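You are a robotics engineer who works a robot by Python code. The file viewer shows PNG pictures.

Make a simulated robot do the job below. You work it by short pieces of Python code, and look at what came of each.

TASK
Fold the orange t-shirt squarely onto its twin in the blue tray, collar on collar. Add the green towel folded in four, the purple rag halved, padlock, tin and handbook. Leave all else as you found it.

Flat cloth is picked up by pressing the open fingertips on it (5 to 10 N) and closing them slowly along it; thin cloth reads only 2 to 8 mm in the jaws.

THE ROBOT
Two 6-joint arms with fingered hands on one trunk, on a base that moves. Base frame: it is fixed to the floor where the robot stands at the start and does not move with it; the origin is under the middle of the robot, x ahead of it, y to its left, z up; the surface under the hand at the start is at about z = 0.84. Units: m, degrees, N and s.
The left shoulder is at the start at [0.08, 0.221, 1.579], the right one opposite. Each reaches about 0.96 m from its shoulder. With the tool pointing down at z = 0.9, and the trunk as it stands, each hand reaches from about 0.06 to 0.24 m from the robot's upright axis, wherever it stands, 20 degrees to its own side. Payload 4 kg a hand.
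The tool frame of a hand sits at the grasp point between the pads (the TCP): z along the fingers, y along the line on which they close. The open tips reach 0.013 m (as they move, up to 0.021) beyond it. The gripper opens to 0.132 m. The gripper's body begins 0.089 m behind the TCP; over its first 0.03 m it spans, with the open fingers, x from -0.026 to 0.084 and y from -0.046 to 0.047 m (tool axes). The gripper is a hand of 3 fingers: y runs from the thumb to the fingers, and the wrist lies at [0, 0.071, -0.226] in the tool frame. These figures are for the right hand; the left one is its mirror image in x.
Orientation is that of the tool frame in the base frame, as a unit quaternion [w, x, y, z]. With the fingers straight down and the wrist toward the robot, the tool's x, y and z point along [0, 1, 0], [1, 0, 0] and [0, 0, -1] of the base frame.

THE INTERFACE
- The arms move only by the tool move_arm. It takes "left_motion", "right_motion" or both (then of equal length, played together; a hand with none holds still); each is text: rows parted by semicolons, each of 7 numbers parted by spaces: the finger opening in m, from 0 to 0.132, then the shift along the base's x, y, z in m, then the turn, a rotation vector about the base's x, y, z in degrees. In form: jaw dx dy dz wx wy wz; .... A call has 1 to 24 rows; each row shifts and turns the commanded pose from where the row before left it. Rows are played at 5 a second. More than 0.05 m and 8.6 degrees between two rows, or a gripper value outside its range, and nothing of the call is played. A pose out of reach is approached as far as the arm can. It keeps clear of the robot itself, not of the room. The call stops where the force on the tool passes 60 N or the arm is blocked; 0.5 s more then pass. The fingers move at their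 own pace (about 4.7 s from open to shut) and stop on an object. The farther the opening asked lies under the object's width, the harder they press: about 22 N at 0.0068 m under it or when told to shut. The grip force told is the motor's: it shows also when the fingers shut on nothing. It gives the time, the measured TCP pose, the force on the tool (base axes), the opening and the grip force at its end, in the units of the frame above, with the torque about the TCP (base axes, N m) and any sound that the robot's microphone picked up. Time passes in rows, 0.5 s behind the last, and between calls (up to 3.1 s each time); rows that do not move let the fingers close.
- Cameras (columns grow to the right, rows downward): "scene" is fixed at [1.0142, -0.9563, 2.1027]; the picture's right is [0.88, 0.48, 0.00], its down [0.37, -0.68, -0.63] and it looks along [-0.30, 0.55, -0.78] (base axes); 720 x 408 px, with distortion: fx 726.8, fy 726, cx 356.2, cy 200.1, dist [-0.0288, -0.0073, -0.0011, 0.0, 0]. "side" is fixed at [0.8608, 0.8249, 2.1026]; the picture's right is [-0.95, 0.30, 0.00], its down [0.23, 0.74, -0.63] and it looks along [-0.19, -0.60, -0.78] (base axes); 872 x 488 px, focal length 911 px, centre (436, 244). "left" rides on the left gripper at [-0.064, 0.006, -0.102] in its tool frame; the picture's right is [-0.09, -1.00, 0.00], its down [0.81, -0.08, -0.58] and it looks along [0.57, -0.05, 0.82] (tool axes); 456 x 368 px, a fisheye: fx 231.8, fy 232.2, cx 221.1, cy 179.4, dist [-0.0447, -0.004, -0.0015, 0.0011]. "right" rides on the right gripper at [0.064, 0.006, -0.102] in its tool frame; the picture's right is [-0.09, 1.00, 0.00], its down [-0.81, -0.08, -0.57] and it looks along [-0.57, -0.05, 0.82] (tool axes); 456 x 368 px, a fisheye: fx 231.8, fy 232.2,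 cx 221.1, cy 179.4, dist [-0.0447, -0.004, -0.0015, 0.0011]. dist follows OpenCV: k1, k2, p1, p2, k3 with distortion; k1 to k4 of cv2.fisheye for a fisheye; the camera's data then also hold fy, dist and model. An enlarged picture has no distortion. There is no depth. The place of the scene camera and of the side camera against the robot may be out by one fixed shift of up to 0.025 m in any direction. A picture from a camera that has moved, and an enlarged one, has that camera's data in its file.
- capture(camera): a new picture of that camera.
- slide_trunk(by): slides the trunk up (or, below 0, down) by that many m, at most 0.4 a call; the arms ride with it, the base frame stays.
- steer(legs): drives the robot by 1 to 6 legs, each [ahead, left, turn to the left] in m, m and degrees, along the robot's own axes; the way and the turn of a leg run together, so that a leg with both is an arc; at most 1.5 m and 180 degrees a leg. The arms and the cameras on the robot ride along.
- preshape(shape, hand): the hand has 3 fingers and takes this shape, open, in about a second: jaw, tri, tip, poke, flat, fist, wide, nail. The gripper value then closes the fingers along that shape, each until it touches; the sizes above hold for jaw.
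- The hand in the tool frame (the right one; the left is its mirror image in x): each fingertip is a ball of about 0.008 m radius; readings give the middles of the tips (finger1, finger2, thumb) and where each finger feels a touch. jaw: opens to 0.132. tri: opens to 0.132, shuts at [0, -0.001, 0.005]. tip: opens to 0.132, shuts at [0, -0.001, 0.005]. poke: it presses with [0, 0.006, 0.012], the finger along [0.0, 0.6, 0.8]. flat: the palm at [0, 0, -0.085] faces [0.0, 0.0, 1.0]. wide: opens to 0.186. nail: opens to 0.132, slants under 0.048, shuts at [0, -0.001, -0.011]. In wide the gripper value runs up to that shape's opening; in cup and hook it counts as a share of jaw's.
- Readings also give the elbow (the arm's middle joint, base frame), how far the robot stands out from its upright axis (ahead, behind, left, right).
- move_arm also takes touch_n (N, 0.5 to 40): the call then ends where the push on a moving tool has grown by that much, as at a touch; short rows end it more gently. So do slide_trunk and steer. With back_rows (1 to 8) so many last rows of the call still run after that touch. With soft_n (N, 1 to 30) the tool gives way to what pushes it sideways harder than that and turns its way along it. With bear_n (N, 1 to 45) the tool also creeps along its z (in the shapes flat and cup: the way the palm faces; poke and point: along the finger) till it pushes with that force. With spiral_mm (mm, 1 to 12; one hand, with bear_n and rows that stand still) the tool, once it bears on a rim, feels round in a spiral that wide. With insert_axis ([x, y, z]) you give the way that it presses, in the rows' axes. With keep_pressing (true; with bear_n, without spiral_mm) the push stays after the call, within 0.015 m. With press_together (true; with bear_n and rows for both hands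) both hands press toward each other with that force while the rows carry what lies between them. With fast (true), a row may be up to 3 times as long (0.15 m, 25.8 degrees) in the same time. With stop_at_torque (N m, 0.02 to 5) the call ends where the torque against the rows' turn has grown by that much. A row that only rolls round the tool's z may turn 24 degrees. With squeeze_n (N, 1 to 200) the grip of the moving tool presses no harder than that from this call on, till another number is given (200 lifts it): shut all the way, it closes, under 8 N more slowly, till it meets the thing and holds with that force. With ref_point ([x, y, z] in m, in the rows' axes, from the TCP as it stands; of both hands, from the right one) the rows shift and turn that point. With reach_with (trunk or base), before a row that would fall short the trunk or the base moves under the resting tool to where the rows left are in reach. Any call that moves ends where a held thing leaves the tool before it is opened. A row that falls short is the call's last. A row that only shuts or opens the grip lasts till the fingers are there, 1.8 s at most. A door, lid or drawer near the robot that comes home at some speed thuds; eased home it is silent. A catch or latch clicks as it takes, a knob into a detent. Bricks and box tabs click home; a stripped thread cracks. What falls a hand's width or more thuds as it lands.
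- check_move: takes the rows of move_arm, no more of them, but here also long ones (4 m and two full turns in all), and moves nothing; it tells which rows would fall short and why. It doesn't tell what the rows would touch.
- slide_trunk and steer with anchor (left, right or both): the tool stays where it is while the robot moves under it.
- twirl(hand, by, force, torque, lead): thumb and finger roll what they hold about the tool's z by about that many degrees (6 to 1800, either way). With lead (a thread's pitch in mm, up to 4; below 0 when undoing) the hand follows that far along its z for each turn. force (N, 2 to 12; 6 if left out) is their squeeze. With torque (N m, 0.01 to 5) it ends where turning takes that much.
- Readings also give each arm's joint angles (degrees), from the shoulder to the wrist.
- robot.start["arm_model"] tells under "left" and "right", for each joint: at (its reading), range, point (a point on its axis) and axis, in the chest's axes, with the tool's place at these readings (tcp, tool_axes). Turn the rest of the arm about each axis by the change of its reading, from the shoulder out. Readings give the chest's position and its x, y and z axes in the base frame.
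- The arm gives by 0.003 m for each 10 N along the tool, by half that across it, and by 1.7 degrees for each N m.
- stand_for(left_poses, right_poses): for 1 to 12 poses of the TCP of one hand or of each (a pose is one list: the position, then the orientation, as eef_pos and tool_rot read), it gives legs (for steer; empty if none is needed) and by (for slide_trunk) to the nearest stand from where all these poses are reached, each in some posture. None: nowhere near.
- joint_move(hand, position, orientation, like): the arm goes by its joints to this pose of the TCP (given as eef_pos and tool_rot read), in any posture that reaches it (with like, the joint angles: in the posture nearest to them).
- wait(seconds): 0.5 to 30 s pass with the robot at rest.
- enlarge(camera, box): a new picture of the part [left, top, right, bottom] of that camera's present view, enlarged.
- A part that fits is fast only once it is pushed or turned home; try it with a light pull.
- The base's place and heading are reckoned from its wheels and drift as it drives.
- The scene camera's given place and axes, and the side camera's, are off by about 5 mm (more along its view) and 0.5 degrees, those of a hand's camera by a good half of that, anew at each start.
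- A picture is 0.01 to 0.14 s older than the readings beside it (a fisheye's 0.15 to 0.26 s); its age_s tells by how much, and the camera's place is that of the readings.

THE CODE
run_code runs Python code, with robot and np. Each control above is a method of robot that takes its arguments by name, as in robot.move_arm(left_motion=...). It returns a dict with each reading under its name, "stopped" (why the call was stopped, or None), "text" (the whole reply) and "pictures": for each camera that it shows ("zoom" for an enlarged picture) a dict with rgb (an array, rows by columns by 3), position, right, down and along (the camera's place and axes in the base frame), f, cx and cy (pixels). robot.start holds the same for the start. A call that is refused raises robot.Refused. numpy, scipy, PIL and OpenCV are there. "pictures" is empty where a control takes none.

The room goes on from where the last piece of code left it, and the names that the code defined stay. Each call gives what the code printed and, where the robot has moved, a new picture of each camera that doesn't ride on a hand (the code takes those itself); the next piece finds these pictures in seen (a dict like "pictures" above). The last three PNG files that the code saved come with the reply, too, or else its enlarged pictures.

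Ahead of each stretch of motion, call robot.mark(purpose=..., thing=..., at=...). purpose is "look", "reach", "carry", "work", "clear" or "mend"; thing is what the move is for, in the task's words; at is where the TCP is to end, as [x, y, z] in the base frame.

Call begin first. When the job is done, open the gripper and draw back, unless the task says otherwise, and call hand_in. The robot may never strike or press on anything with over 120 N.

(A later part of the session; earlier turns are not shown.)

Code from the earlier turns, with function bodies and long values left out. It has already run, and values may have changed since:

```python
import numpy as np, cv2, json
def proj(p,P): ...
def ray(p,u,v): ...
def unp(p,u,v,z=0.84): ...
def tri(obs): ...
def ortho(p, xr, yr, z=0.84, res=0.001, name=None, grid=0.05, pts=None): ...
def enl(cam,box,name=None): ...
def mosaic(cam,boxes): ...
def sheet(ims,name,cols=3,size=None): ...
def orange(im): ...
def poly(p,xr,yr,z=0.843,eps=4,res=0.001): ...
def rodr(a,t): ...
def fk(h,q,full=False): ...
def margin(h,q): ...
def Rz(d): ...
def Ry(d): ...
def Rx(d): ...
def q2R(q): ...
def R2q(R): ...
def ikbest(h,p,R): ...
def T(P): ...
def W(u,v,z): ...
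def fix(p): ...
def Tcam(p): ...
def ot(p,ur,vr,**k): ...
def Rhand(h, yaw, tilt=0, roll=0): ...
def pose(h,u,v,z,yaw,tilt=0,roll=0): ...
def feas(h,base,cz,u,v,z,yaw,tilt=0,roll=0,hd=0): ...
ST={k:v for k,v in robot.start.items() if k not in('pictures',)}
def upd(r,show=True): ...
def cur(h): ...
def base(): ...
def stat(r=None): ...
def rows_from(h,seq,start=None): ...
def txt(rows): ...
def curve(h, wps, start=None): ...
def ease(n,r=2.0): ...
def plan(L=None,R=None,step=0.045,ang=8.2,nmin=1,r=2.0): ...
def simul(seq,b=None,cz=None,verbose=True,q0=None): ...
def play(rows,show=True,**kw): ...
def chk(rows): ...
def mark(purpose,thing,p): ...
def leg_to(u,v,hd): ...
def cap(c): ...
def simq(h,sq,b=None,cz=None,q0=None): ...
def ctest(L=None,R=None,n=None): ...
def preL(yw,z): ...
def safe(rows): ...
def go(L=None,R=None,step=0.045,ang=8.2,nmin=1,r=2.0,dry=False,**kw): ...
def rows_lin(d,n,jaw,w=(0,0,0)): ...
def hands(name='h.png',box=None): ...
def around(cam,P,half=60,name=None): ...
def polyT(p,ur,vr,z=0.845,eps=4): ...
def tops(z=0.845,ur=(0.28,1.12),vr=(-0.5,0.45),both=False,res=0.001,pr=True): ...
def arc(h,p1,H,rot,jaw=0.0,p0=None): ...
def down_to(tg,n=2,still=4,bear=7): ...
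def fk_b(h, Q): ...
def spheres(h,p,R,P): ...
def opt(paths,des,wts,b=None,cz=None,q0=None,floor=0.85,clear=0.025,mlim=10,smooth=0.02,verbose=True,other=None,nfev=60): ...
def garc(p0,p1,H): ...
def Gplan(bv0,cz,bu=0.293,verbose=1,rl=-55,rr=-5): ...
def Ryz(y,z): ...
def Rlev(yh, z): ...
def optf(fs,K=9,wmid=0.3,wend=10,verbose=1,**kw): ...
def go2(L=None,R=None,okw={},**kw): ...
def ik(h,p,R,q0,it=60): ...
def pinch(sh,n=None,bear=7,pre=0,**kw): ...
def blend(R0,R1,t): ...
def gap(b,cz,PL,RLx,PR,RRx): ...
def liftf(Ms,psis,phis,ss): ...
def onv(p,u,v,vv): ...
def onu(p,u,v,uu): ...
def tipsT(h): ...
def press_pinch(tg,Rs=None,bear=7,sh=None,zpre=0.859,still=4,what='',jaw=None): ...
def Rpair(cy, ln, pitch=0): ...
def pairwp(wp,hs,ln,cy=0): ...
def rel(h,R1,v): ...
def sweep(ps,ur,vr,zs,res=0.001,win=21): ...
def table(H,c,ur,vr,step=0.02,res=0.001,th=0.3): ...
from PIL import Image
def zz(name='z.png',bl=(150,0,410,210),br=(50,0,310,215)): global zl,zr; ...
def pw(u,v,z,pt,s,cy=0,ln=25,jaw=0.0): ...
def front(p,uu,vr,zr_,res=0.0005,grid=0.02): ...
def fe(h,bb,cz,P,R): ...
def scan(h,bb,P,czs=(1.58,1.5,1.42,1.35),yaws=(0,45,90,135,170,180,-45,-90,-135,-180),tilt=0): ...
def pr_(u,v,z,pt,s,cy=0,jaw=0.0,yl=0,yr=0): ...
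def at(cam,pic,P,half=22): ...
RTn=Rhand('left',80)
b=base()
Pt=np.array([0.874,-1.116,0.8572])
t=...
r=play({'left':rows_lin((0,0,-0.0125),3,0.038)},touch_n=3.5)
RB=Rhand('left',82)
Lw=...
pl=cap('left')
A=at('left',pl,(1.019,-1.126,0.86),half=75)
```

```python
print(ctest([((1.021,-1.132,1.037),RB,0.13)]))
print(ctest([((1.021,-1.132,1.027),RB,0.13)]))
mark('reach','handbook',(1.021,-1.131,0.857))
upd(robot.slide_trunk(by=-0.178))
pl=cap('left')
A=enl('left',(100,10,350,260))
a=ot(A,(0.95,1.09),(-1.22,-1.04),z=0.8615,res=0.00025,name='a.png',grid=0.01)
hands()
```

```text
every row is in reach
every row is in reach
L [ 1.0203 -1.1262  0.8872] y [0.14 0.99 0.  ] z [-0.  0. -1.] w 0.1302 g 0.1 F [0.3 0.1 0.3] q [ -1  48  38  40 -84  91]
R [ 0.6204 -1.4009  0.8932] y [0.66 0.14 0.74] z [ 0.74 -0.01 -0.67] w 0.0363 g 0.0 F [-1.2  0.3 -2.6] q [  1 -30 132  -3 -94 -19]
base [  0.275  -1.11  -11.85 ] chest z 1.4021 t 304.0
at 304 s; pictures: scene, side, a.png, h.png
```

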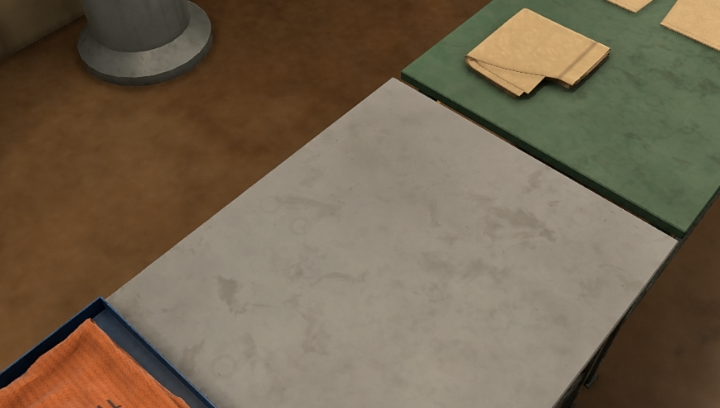

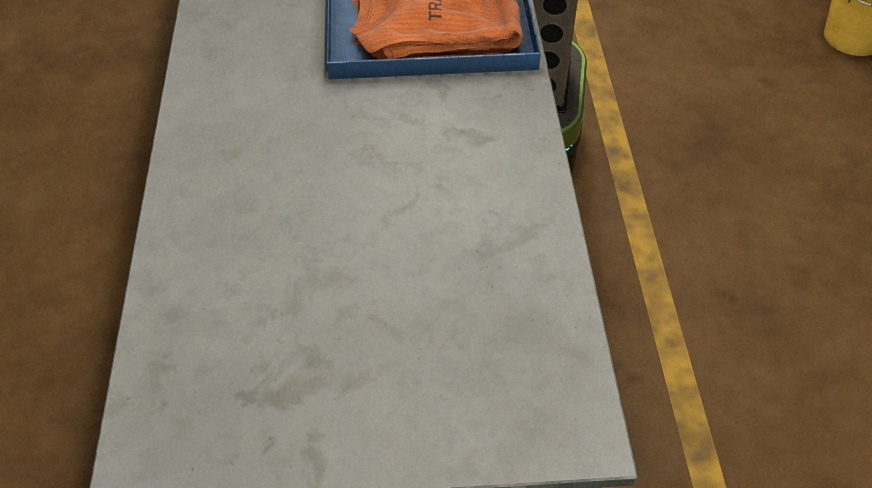

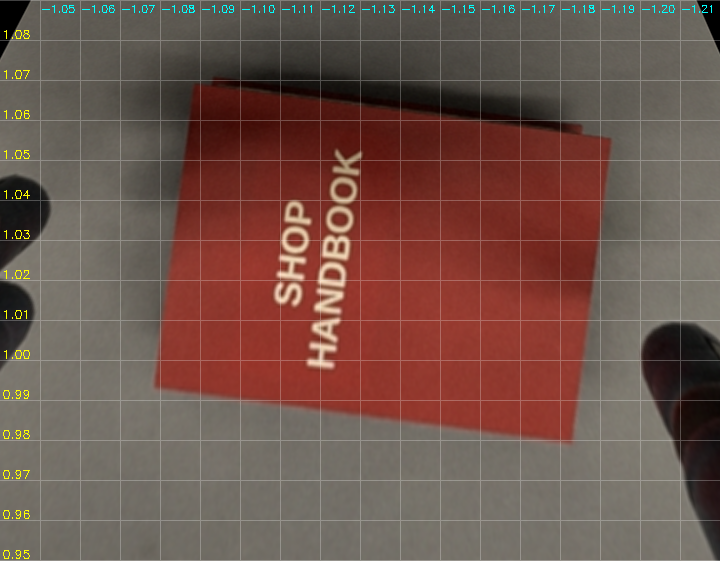

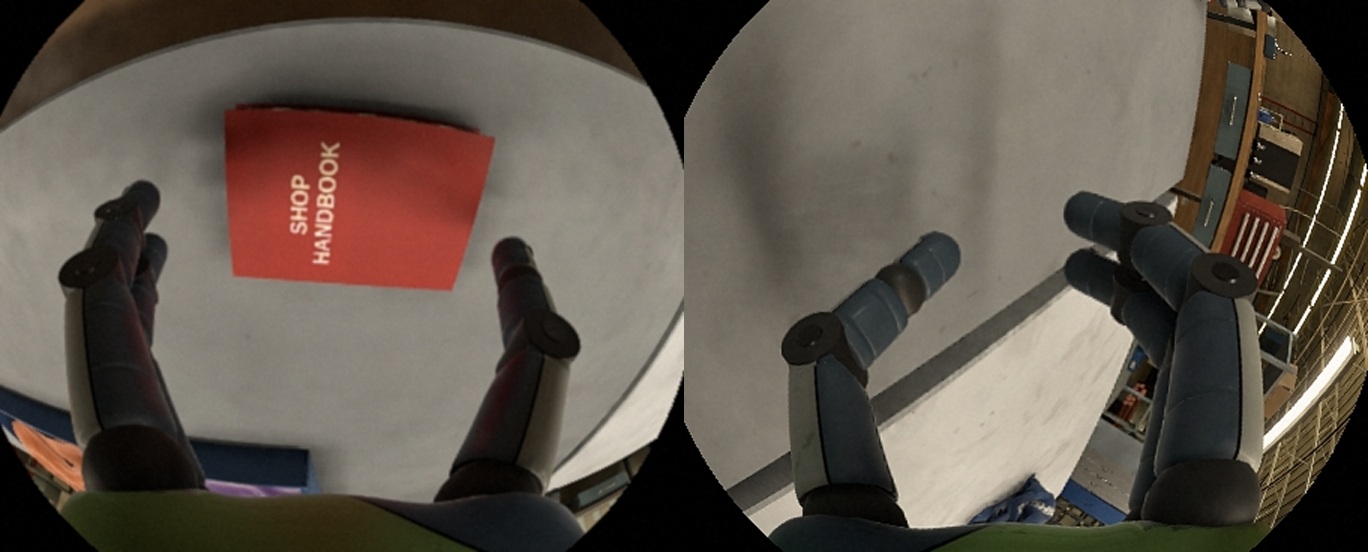

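```python
RB=Rhand('left',82.5)
mark('reach','handbook',(1.0225,-1.135,0.856))
go([((1.022,-1.134,0.874),RB,0.13),((1.0225,-1.135,0.8562),RB,0.128)],None,step=0.014,show=False)
r=play({'left':rows_lin((0,0,0),5,[0.118,0.108,0.10,0.094,0.094])})
print([l for l in r['text'].split('\n') if 'left' in l and ('touch' in l or 'tips' in l)])
hands('a.png')
assert 0.098<ST['left_width']<0.112 and ST['left_gripper_force']>8
mark('carry','handbook',(0.43,-1.025,0.861))
upd(robot.slide_trunk(by=0.178))
hands()
R0_=Rhand('left',0)
t=[((0.85,-1.10,1.03),Rhand('left',70,8),0.094),((0.65,-1.06,0.99),Rhand('left',40,14),0.094),((0.50,-1.035,0.94),Rhand('left',12,10),0.094),((0.435,-1.025,0.90),Rhand('left',0,2),0.094),((0.43,-1.025,0.86),R0_,0.094)]
print(ctest(t))
```

```text
sim left: n=4 margin 10 err 0.0081 maxstep 14 end [ -2  58  12  43 -70  81]
   > left_touch: [[-0.0122, 0.0554, 0.0051], [0.0118, 0.0557, 0.0053], [0.0002, -0.0544, 0.002]]
L [ 1.0216 -1.1346  0.8554] y [ 0.13  0.99 -0.  ] z [ 0. -0. -1.] w 0.1042 g 21.4 F [ 0.  -0.6  0.3] q [ -2  53  22  42 -75  85]
R [ 0.6202 -1.401   0.8921] y [0.66 0.14 0.74] z [ 0.74 -0.01 -0.67] w 0.0363 g 0.0 F [-0.9  0.1 -2.7] q [  1 -30 132  -3 -93 -19]
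base [  0.275  -1.11  -11.85 ] chest z 1.4023 t 308.3
['left_fingertips: [[-0.0119, 0.0609, 0.0053], [0.0117, 0.062, 0.004], [0.0, -0.0599, 0.0037]]', 'left_touch: [[-0.0122, 0.0554, 0.0051], [0.0118, 0.0557, 0.0053], [0.0002, -0.0544, 0.002]]']
   > left_touch: [[-0.0118, 0.0554, 0.0051], [0.012, 0.0556, 0.0047], [-0.0003, -0.0548, 0.0019]]
L [ 1.0211 -1.1346  1.0321] y [ 0.13  0.99 -0.  ] z [-0. -0. -1.] w 0.1045 g 21.7 F [ 0.2 -0.5 -1.4] q [ -2  54  21  42 -74  84]
R [ 0.6209 -1.4006  1.0689] y [0.66 0.14 0.74] z [ 0.74 -0.01 -0.67] w 0.0363 g 0.0 F [-1.2  1.1 -2.8] q [  1 -30 132  -3 -93 -19]
base [  0.275  -1.11  -11.85 ] chest z 1.5815 t 310.9
every row is in reach
at 311 s; pictures: scene, side, a.png, h.png
```

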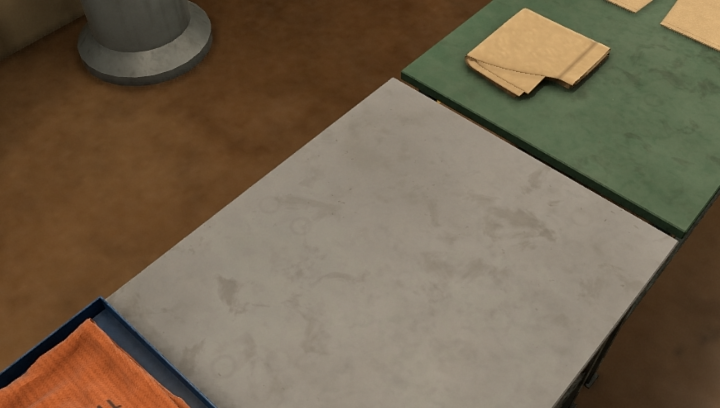

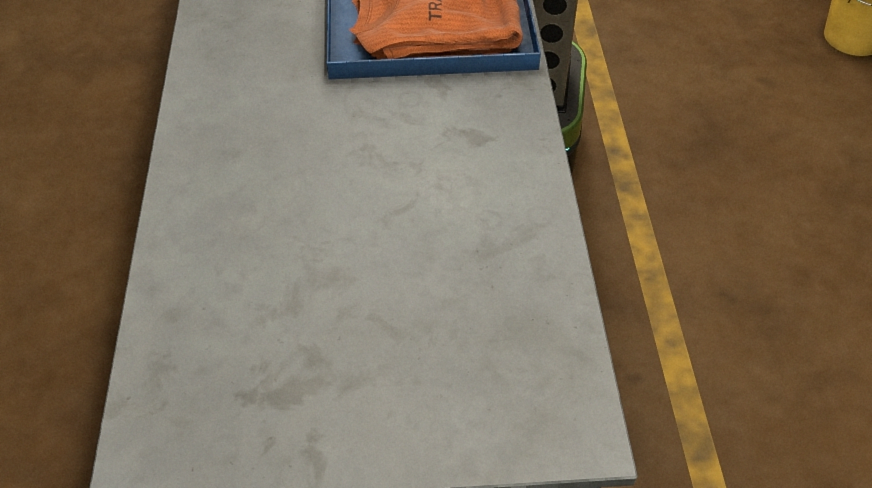

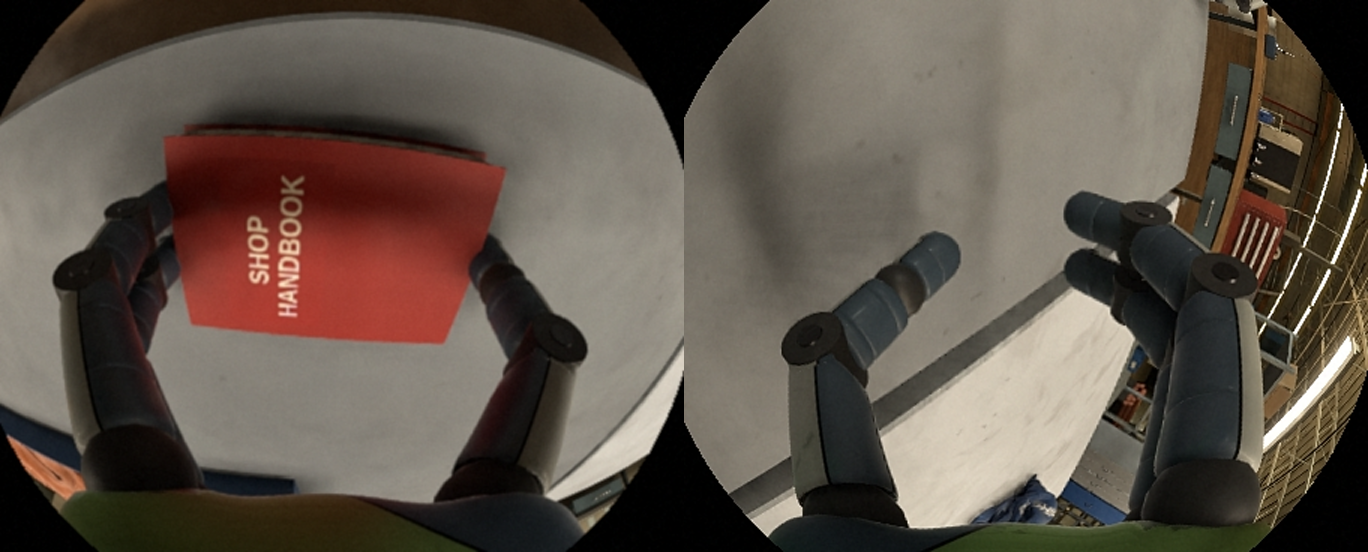

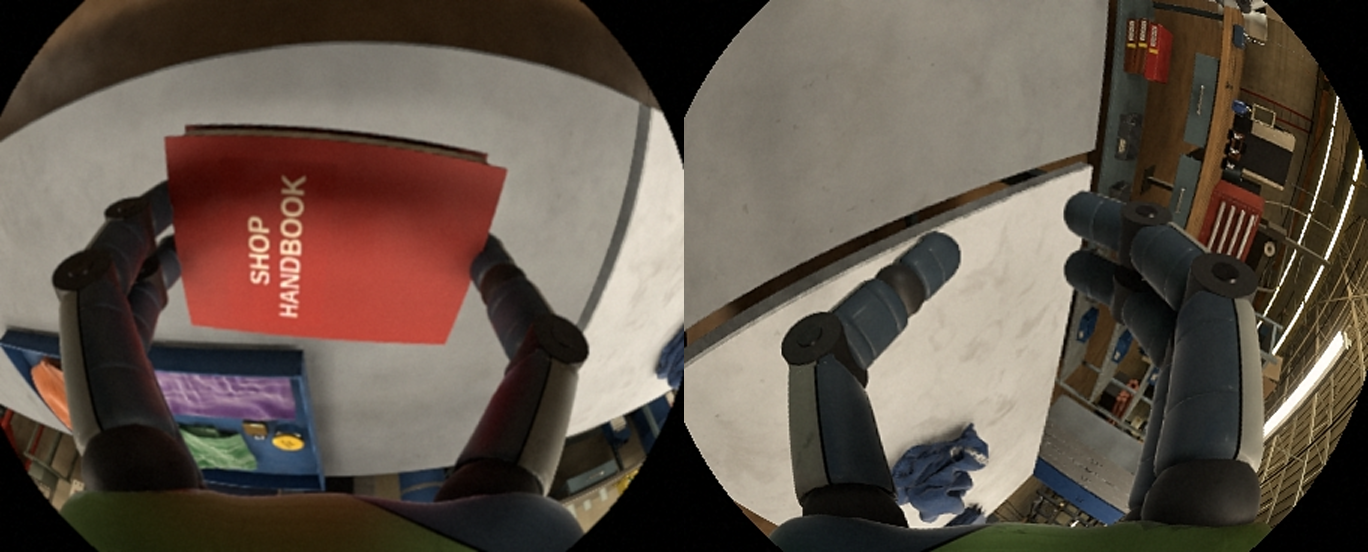

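```python
Lw=[((0.85,-1.10,1.025),Rhand('left',70,6),0.094,0.27),((0.65,-1.06,0.985),Rhand('left',40,12),0.094,0.58),((0.50,-1.03,0.945),Rhand('left',12,8),0.094,0.82),((0.436,-1.022,0.912),Rhand('left',1,1),0.094,0.94),((0.431,-1.022,0.885),R0_,0.094,1.0)]
fl=curve('left',Lw); b=base()
g=[gap(b,1.5815,fl(t)[0],fl(t)[1],*cur('right')) for t in np.linspace(0,1,11)]; print([x and x[0] for x in g])
print([np.round(fl(t)[0],3).tolist() for t in np.linspace(0.6,1,9)])
assert min(x[0] for x in g if x)>0.02
mark('carry','handbook',(0.431,-1.022,0.86))
go(Lw,None,step=0.04)
pl=cap('left')
a=ot(pl,(0.28,0.62),(-1.12,-0.90),z=0.846,res=0.0005,name='a.png',grid=0.02)
hands()
```

```text
[None, 0.31, 0.299, 0.292, 0.258, 0.231, 0.212, 0.195, 0.202, 0.229, 0.229]
[[0.637, -1.057, 0.982], [0.605, -1.051, 0.975], [0.573, -1.044, 0.967], [0.542, -1.037, 0.959], [0.512, -1.032, 0.949], [0.481, -1.027, 0.938], [0.45, -1.023, 0.925], [0.435, -1.022, 0.908], [0.431, -1.022, 0.885]]
  sim left: n=20 margin 0 err 0.2406 maxstep 10 end [-28  23   2  27 -83  23]
   > left_touch: [[-0.0121, 0.0558, 0.0051], [0.0121, 0.0553, 0.0048], [-0.0007, -0.0541, 0.0016]]
L [ 0.4315 -1.0227  0.887 ] y [1. 0. 0.] z [ 0. -0. -1.] w 0.1045 g 21.8 F [ 0.2 -0.1 -0.4] q [ -36  -33  106   29 -101   46]
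R [ 0.6199 -1.4004  1.0702] y [0.66 0.14 0.74] z [ 0.74 -0.01 -0.67] w 0.0363 g 0.1 F [-1.4  0.8 -2.9] q [  1 -29 132  -3 -93 -19]
base [  0.275  -1.11  -11.85 ] chest z 1.5813 t 316.1
at 316 s; pictures: scene, side, a.png, h.png
```

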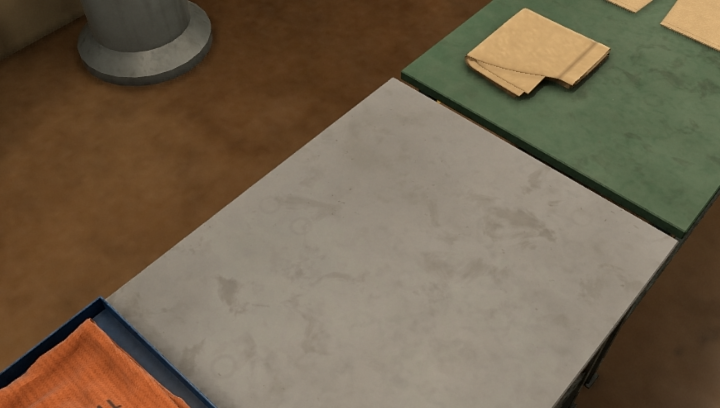

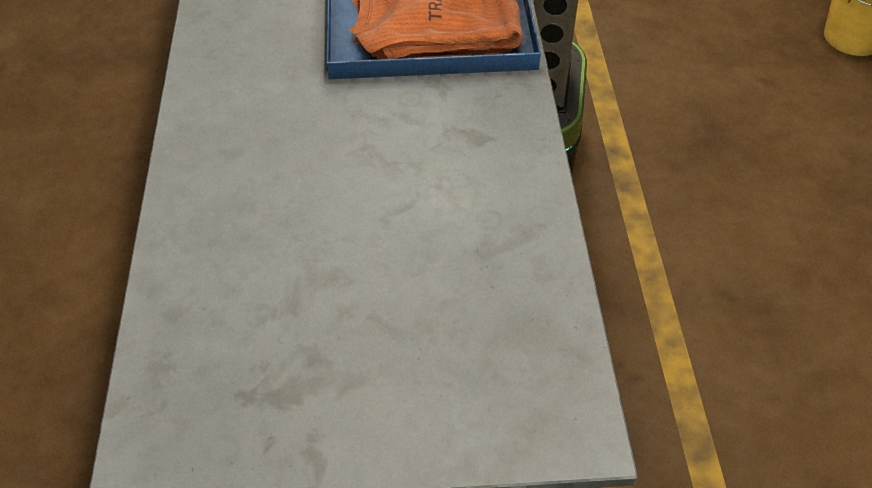

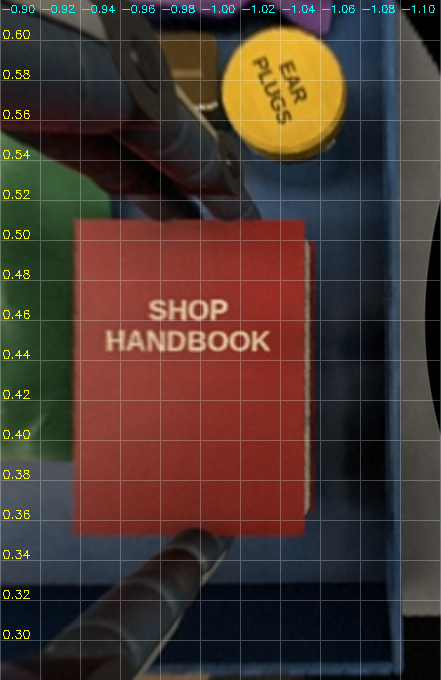

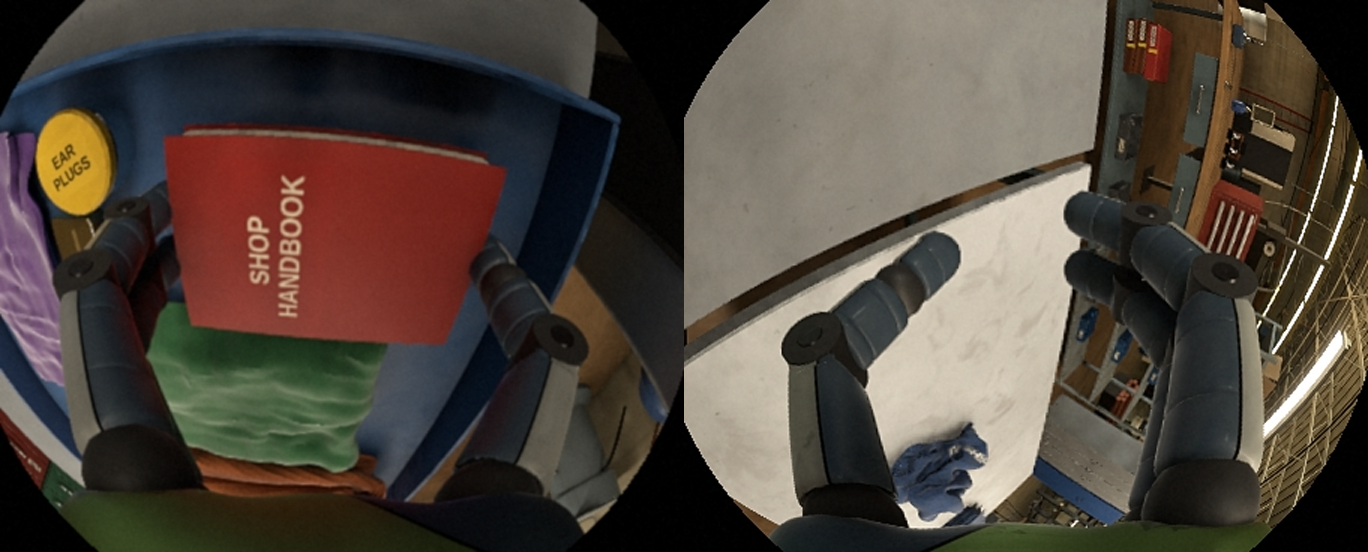

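```python
r=play({'left':rows_lin((0,0,-0.030),6,0.094)},touch_n=4)
assert cur('left')[0][2]<0.863
mark('clear','handbook',(0.435,-1.022,0.92))
rows=np.vstack([rows_lin((0,0,0.001),2,[0.112,0.122]),rows_lin((0,0,0.008),1,0.124),rows_lin((0.001,0,0.02),1,0.124),rows_lin((0.002,0,0.025),1,0.124)])
assert safe({'left':rows})
play({'left':rows})
pl=cap('left')
a=ot(pl,(0.28,0.78),(-1.12,-0.70),z=0.86,res=0.0007,name='a.png',grid=0.02)
hands()
```

```text
STOPPED: stopped in row 6 (left hand): the force on the tool changed by as much as was asked; the commanded pose now lies on the row's line, as far along as the tool got
   > left_touch: [[-0.0116, 0.0556, 0.0045], [0.0119, 0.0564, 0.0055], [-0.0002, -0.054, 0.0016]]
L [ 0.4321 -1.0219  0.8589] y [1.   0.   0.01] z [ 0.01 -0.   -1.  ] w 0.1045 g 22.5 F [-0.6  0.2 -1. ] q [-35 -31 100  28 -98  44]
R [ 0.62   -1.4004  1.0701] y [0.66 0.14 0.74] z [ 0.74 -0.01 -0.67] w 0.0363 g 0.1 F [-1.3  0.9 -2.9] q [  1 -29 132  -3 -93 -19]
base [  0.275  -1.11  -11.85 ] chest z 1.5813 t 318.3
L [ 0.4345 -1.0223  0.9126] y [1.   0.   0.01] z [ 0.01 -0.   -1.  ] w 0.1225 g 0.0 F [-0.1 -0.2 -0.6] q [ -35  -34  112   29 -105   48]
R [ 0.6198 -1.4004  1.0702] y [0.66 0.14 0.74] z [ 0.74 -0.01 -0.67] w 0.0363 g 0.1 F [-1.4  0.7 -2.7] q [  1 -29 132  -3 -93 -19]
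base [  0.275  -1.11  -11.85 ] chest z 1.5813 t 320.5
at 320 s; pictures: scene, side, a.png, h.png
```

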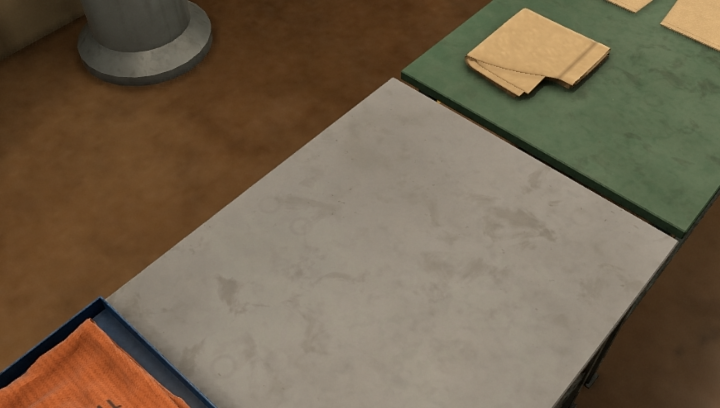

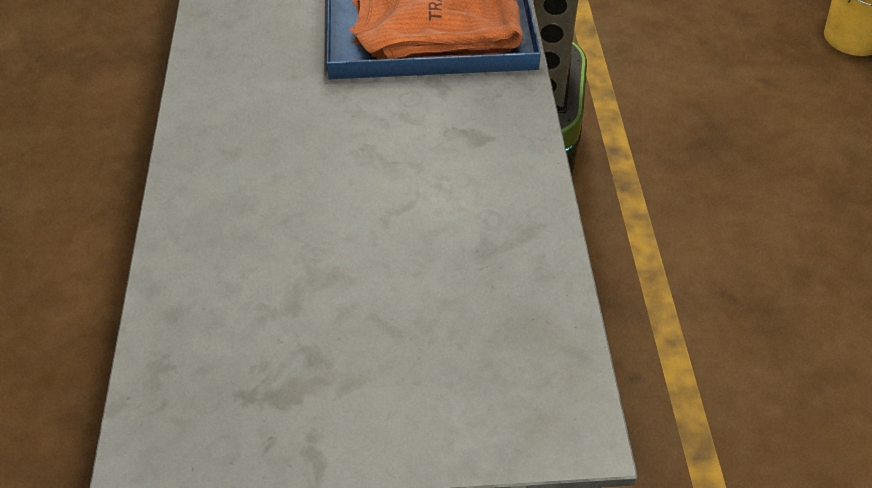

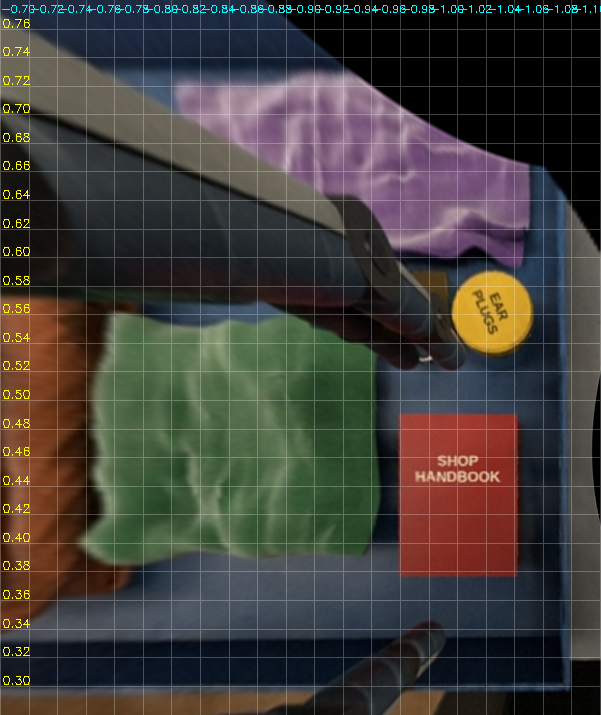

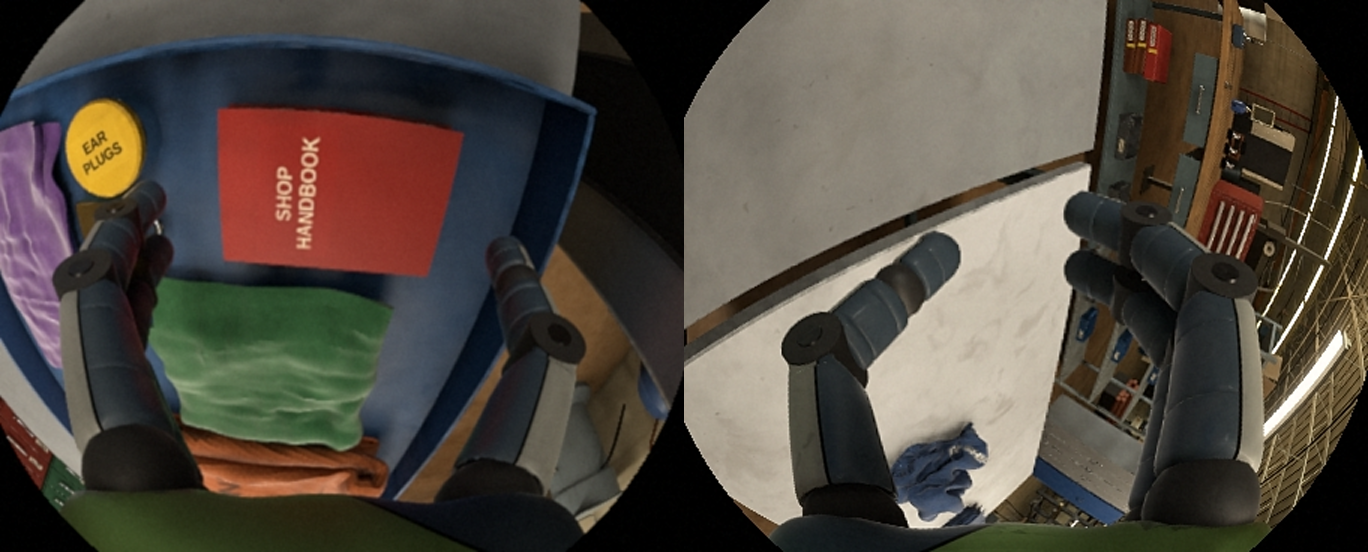

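```python
Lw=[((0.46,-1.02,0.97),Rhand('left',6,10),0.124,0.3),((0.56,-0.99,1.10),Rhand('left',25,34),0.124,1.0)]
pR,rR=cur('right')
Rw=[(pR,rR,0.09)]
mark('clear','handbook',(0.56,-0.99,1.10))
go(Lw,Rw,step=0.04)
pl=cap('left')
a=ot(pl,(0.28,0.80),(-1.14,-0.42),z=0.865,res=0.0007,name='a.png',grid=0.05)
Z=enl('left',(90,10,420,340)); Image.fromarray(cv2.resize(Z['rgb'],None,fx=2.4,fy=2.4,interpolation=cv2.INTER_CUBIC)).save('z.png')
hands()
```

```text
sim left: n=9 margin 0 err 0.0013 maxstep 6 end [-17 -45 146  15 -97  52]
  sim right: n=9 margin 16 err 0.0000 maxstep 1 end [  2 -28 131  -3 -94 -20]
left hand would fall short: row 9 (row 9: joint 3 at its end (1 is at the shoulder); short by 0.007 m and 1.0 degrees; no clear posture reaches the last pose from here; it does with the base 0.0 m ahead and 0.1 to the left; it does with the tool turned by [12.0, 4.0, 8.0] degrees about the base axes; with reach_with the robot looks for a place from which the rows are in reach)
left fingertips at the last pose, as now bent (base frame): [[0.377, -1.089, 1.134], [0.374, -1.065, 1.128], [0.257, -1.11, 1.061]]
right fingertips at the last pose, as now bent (base frame): [[0.301, -1.495, 1.085], [0.297, -1.519, 1.087], [0.263, -1.506, 1.047]]
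Traceback (most recent call last):
  File "code152", line 5, in <module>
    go(Lw,Rw,step=0.04)
    ~~^^^^^^^^^^^^^^^^^
  File "code19", line 19, in go
    if not safe(rows): raise RuntimeError('not reachable')
                       ^^^^^^^^^^^^^^^^^^^^^^^^^^^^^^^^^^^
RuntimeError: not reachable
at 320 s; pictures: scene, side
```

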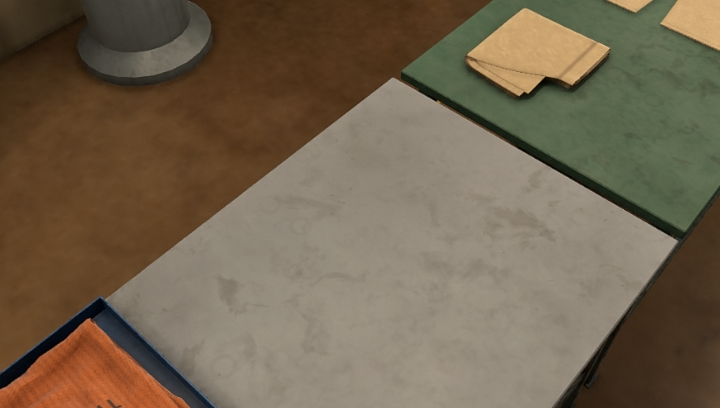

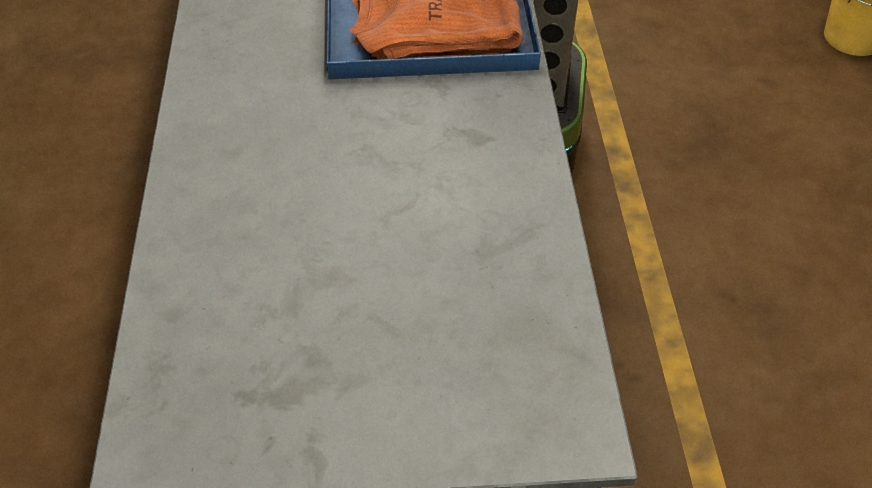

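```python
Lw=[((0.46,-1.02,0.965),Rhand('left',8,8),0.124,0.33),((0.57,-1.0,1.06),Rhand('left',30,22),0.124,1.0)]
mark('clear','handbook',(0.57,-1.0,1.06))
go(Lw,Rw,step=0.04)
pl=cap('left')
a=ot(pl,(0.28,0.80),(-1.14,-0.42),z=0.865,res=0.0007,name='a.png',grid=0.05)
Z=enl('left',(90,10,420,340)); Image.fromarray(cv2.resize(Z['rgb'],None,fx=2.4,fy=2.4,interpolation=cv2.INTER_CUBIC)).save('z.png')
hands()
```

```text
sim left: n=8 margin 7 err 0.0000 maxstep 7 end [  -9  -35  138   24 -108   53]
  sim right: n=8 margin 16 err 0.0000 maxstep 1 end [  2 -28 131  -3 -94 -20]
L [ 0.5697 -0.9994  1.06  ] y [0.8  0.5  0.32] z [ 0.37 -0.   -0.93] w 0.1225 g 0.2 F [-0.7 -0.7 -1.2] q [  -8  -37  139   24 -107   52]
R [ 0.6206 -1.3999  1.0701] y [0.66 0.14 0.74] z [ 0.74 -0.01 -0.67] w 0.0921 g 0.0 F [-1.3  0.6 -2. ] q [  1 -29 132  -3 -93 -19]
base [  0.275  -1.11  -11.85 ] chest z 1.5813 t 323.2
at 323 s; pictures: scene, side, a.png, z.png, h.png
```

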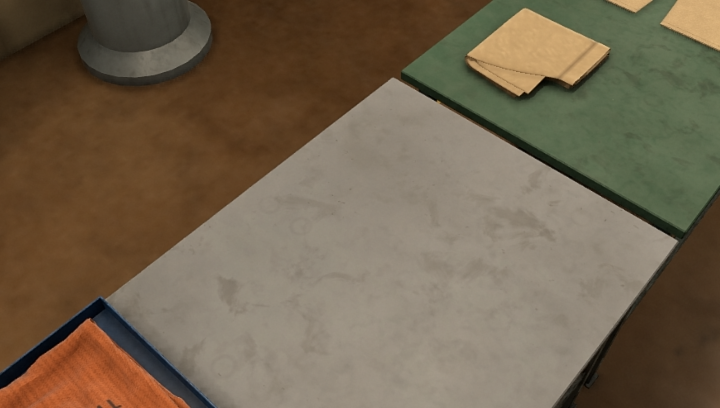

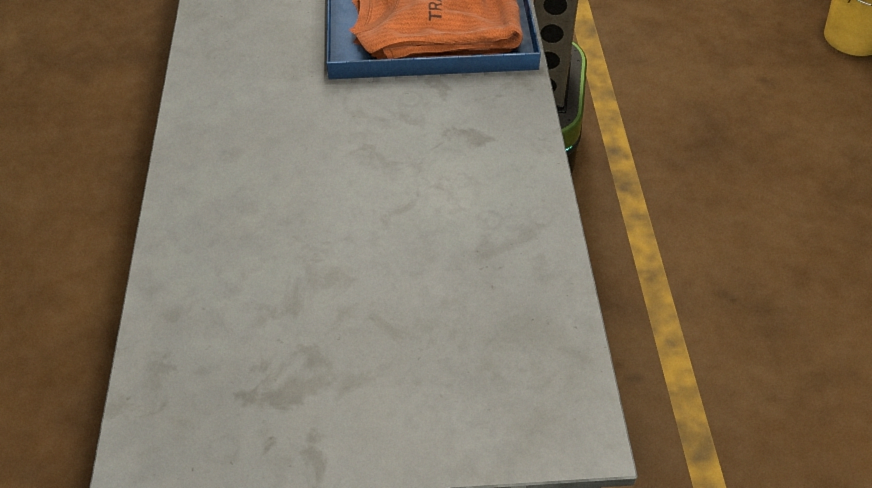

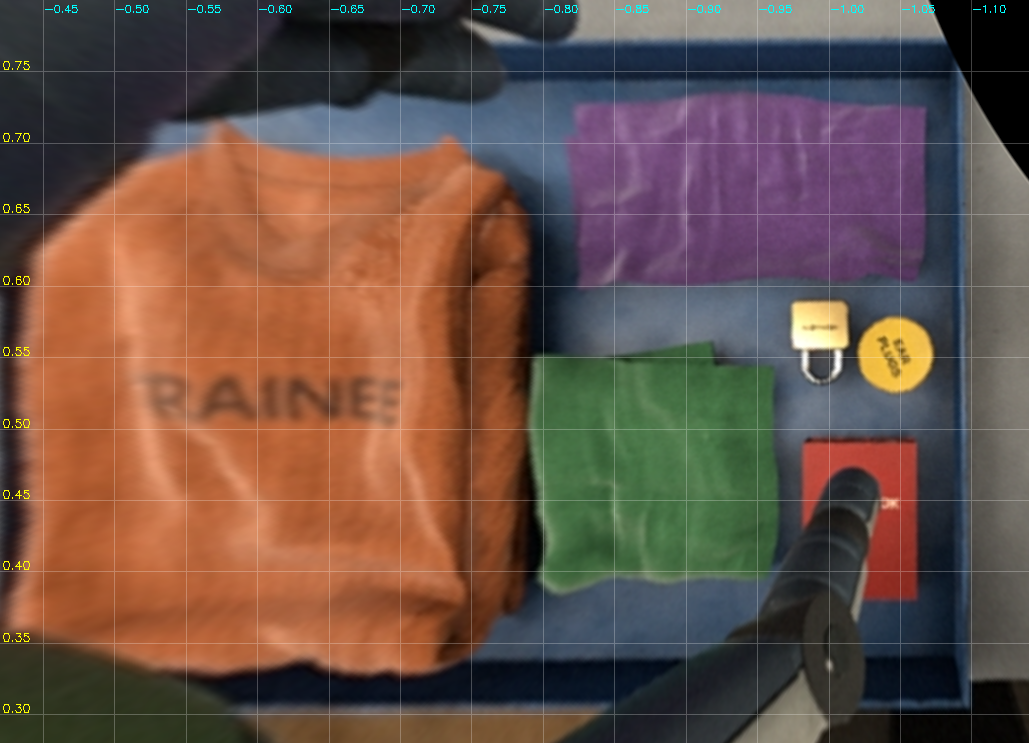

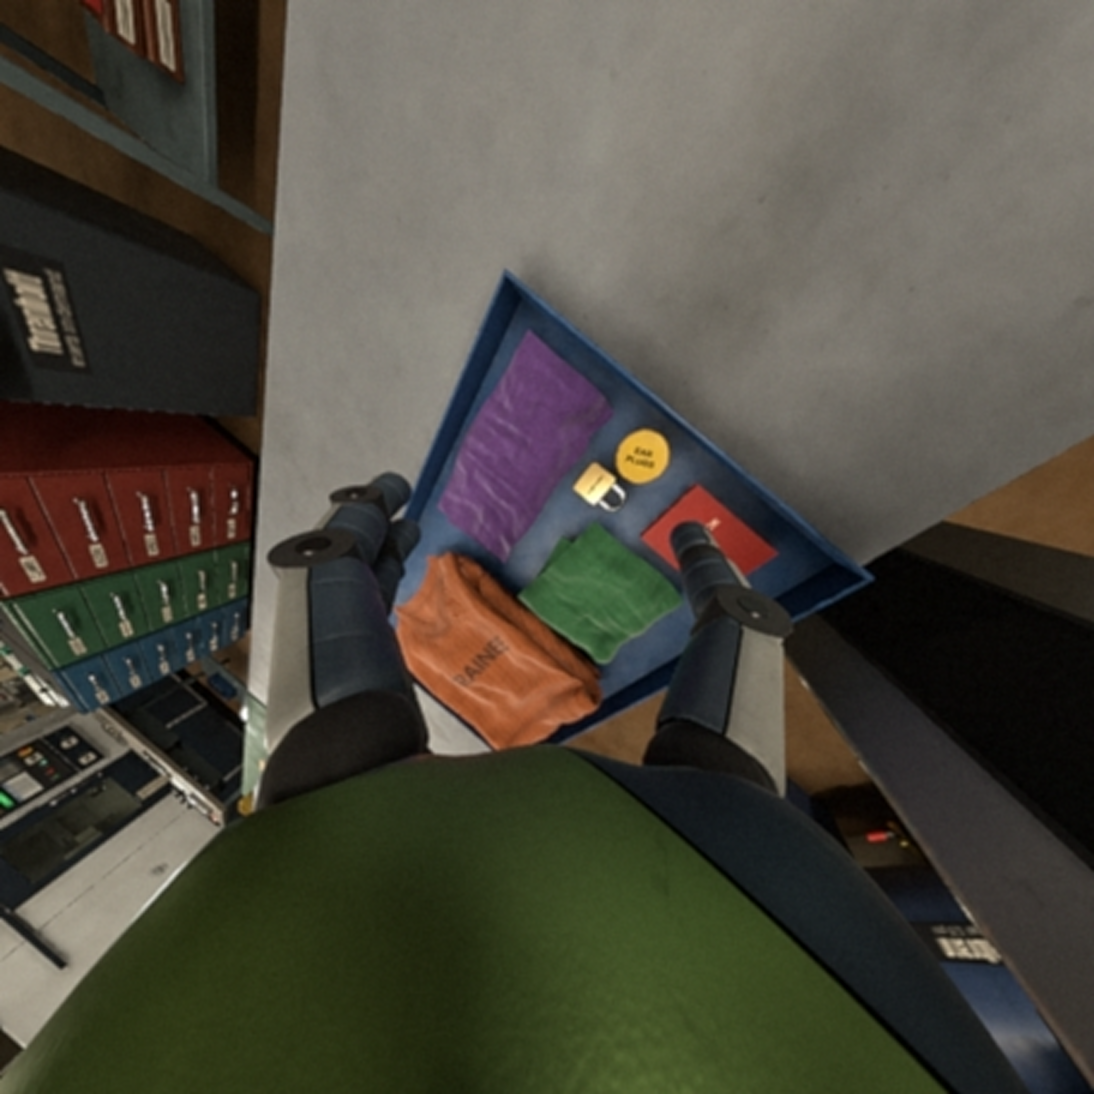

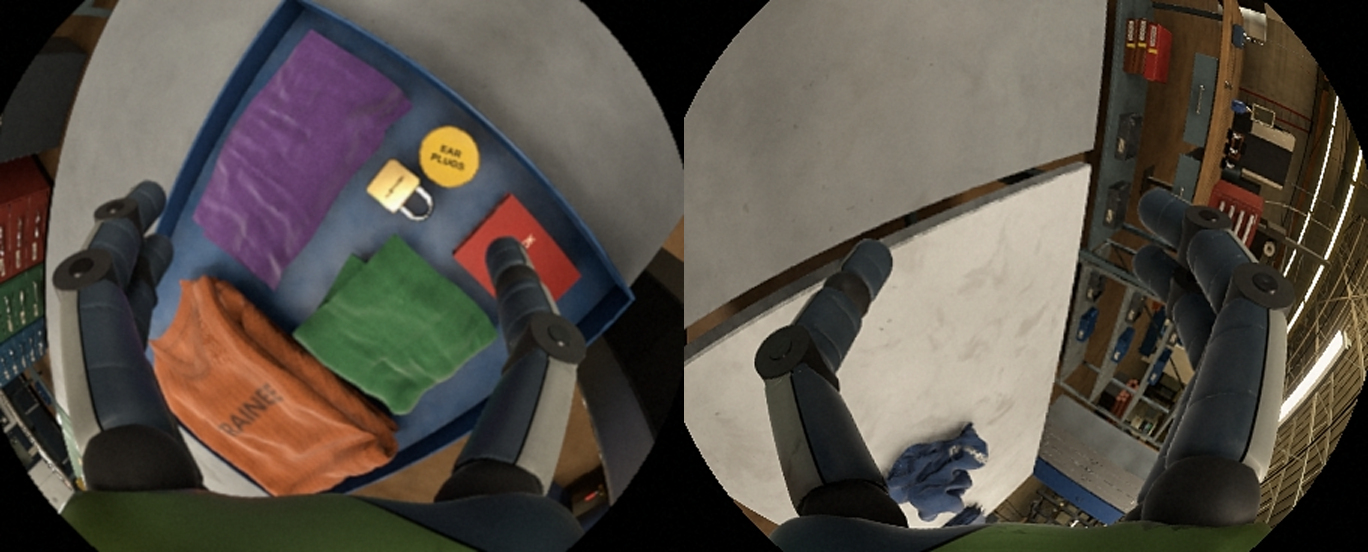

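```python
ims=[]
for c in ('scene','side'):
    p0=robot.start['pictures'][c]['rgb']; p1=cap(c)['rgb']
    d=np.abs(cv2.GaussianBlur(p0,(5,5),0).astype(int)-cv2.GaussianBlur(p1,(5,5),0).astype(int)).max(2)
    ims+= [p0,p1,np.repeat(np.clip(d*4,0,255).astype(np.uint8)[...,None],3,2)]
sheet(ims,'a.png',cols=3)
Z=enl('side',(315,0,555,100)); Image.fromarray(Z['rgb']).save('z.png')
```

```text
at 323 s; pictures: z.png
```

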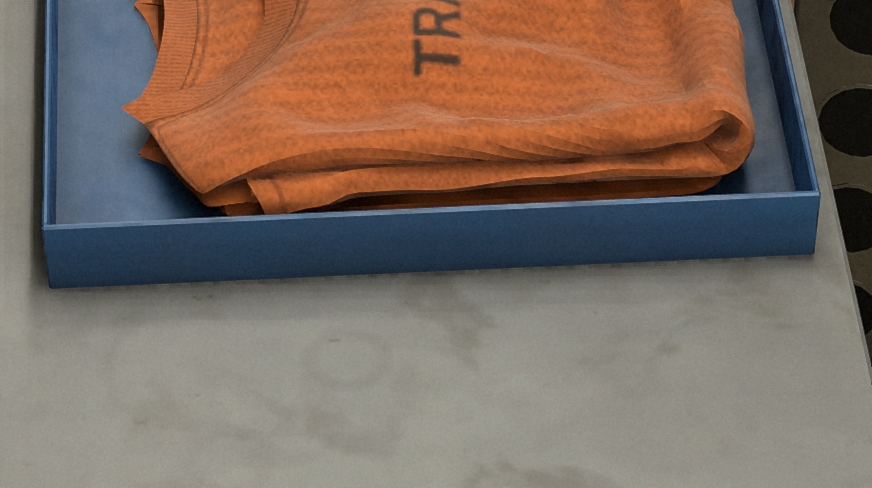

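```python
sheet(ims,'cmp.png',cols=3)
im=Image.open('cmp.png'); im.resize((im.width*3//4,im.height*3//4),Image.LANCZOS).save('cmp.png')
```

```text
at 323 s; pictures: cmp.png
```

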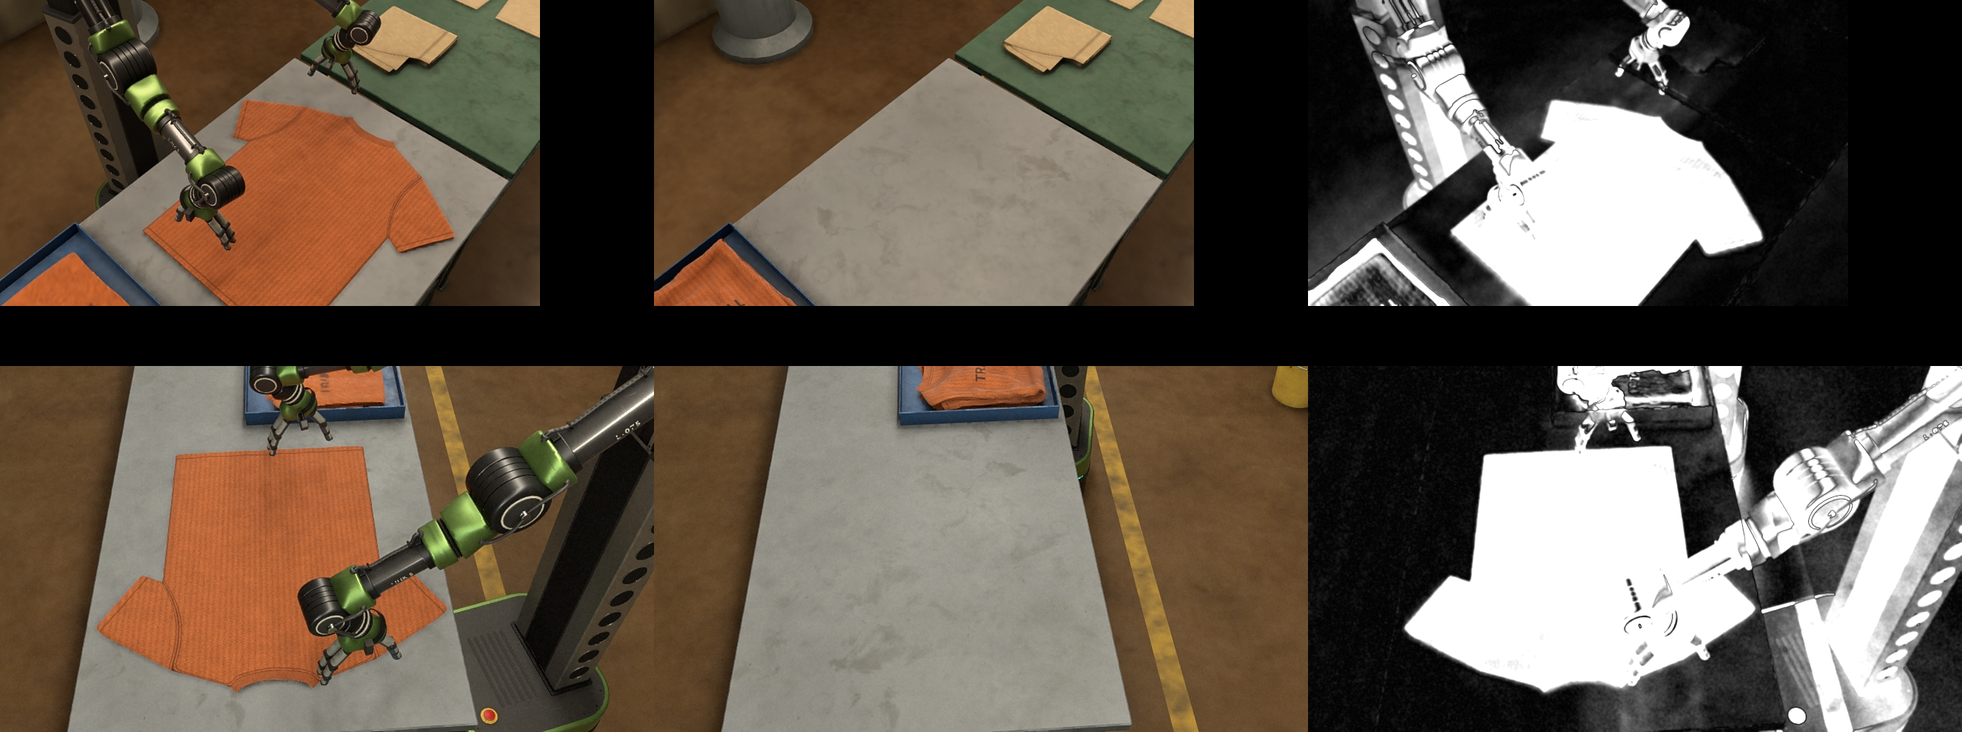

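Request:
hand_in()

```text
Handed in.
```

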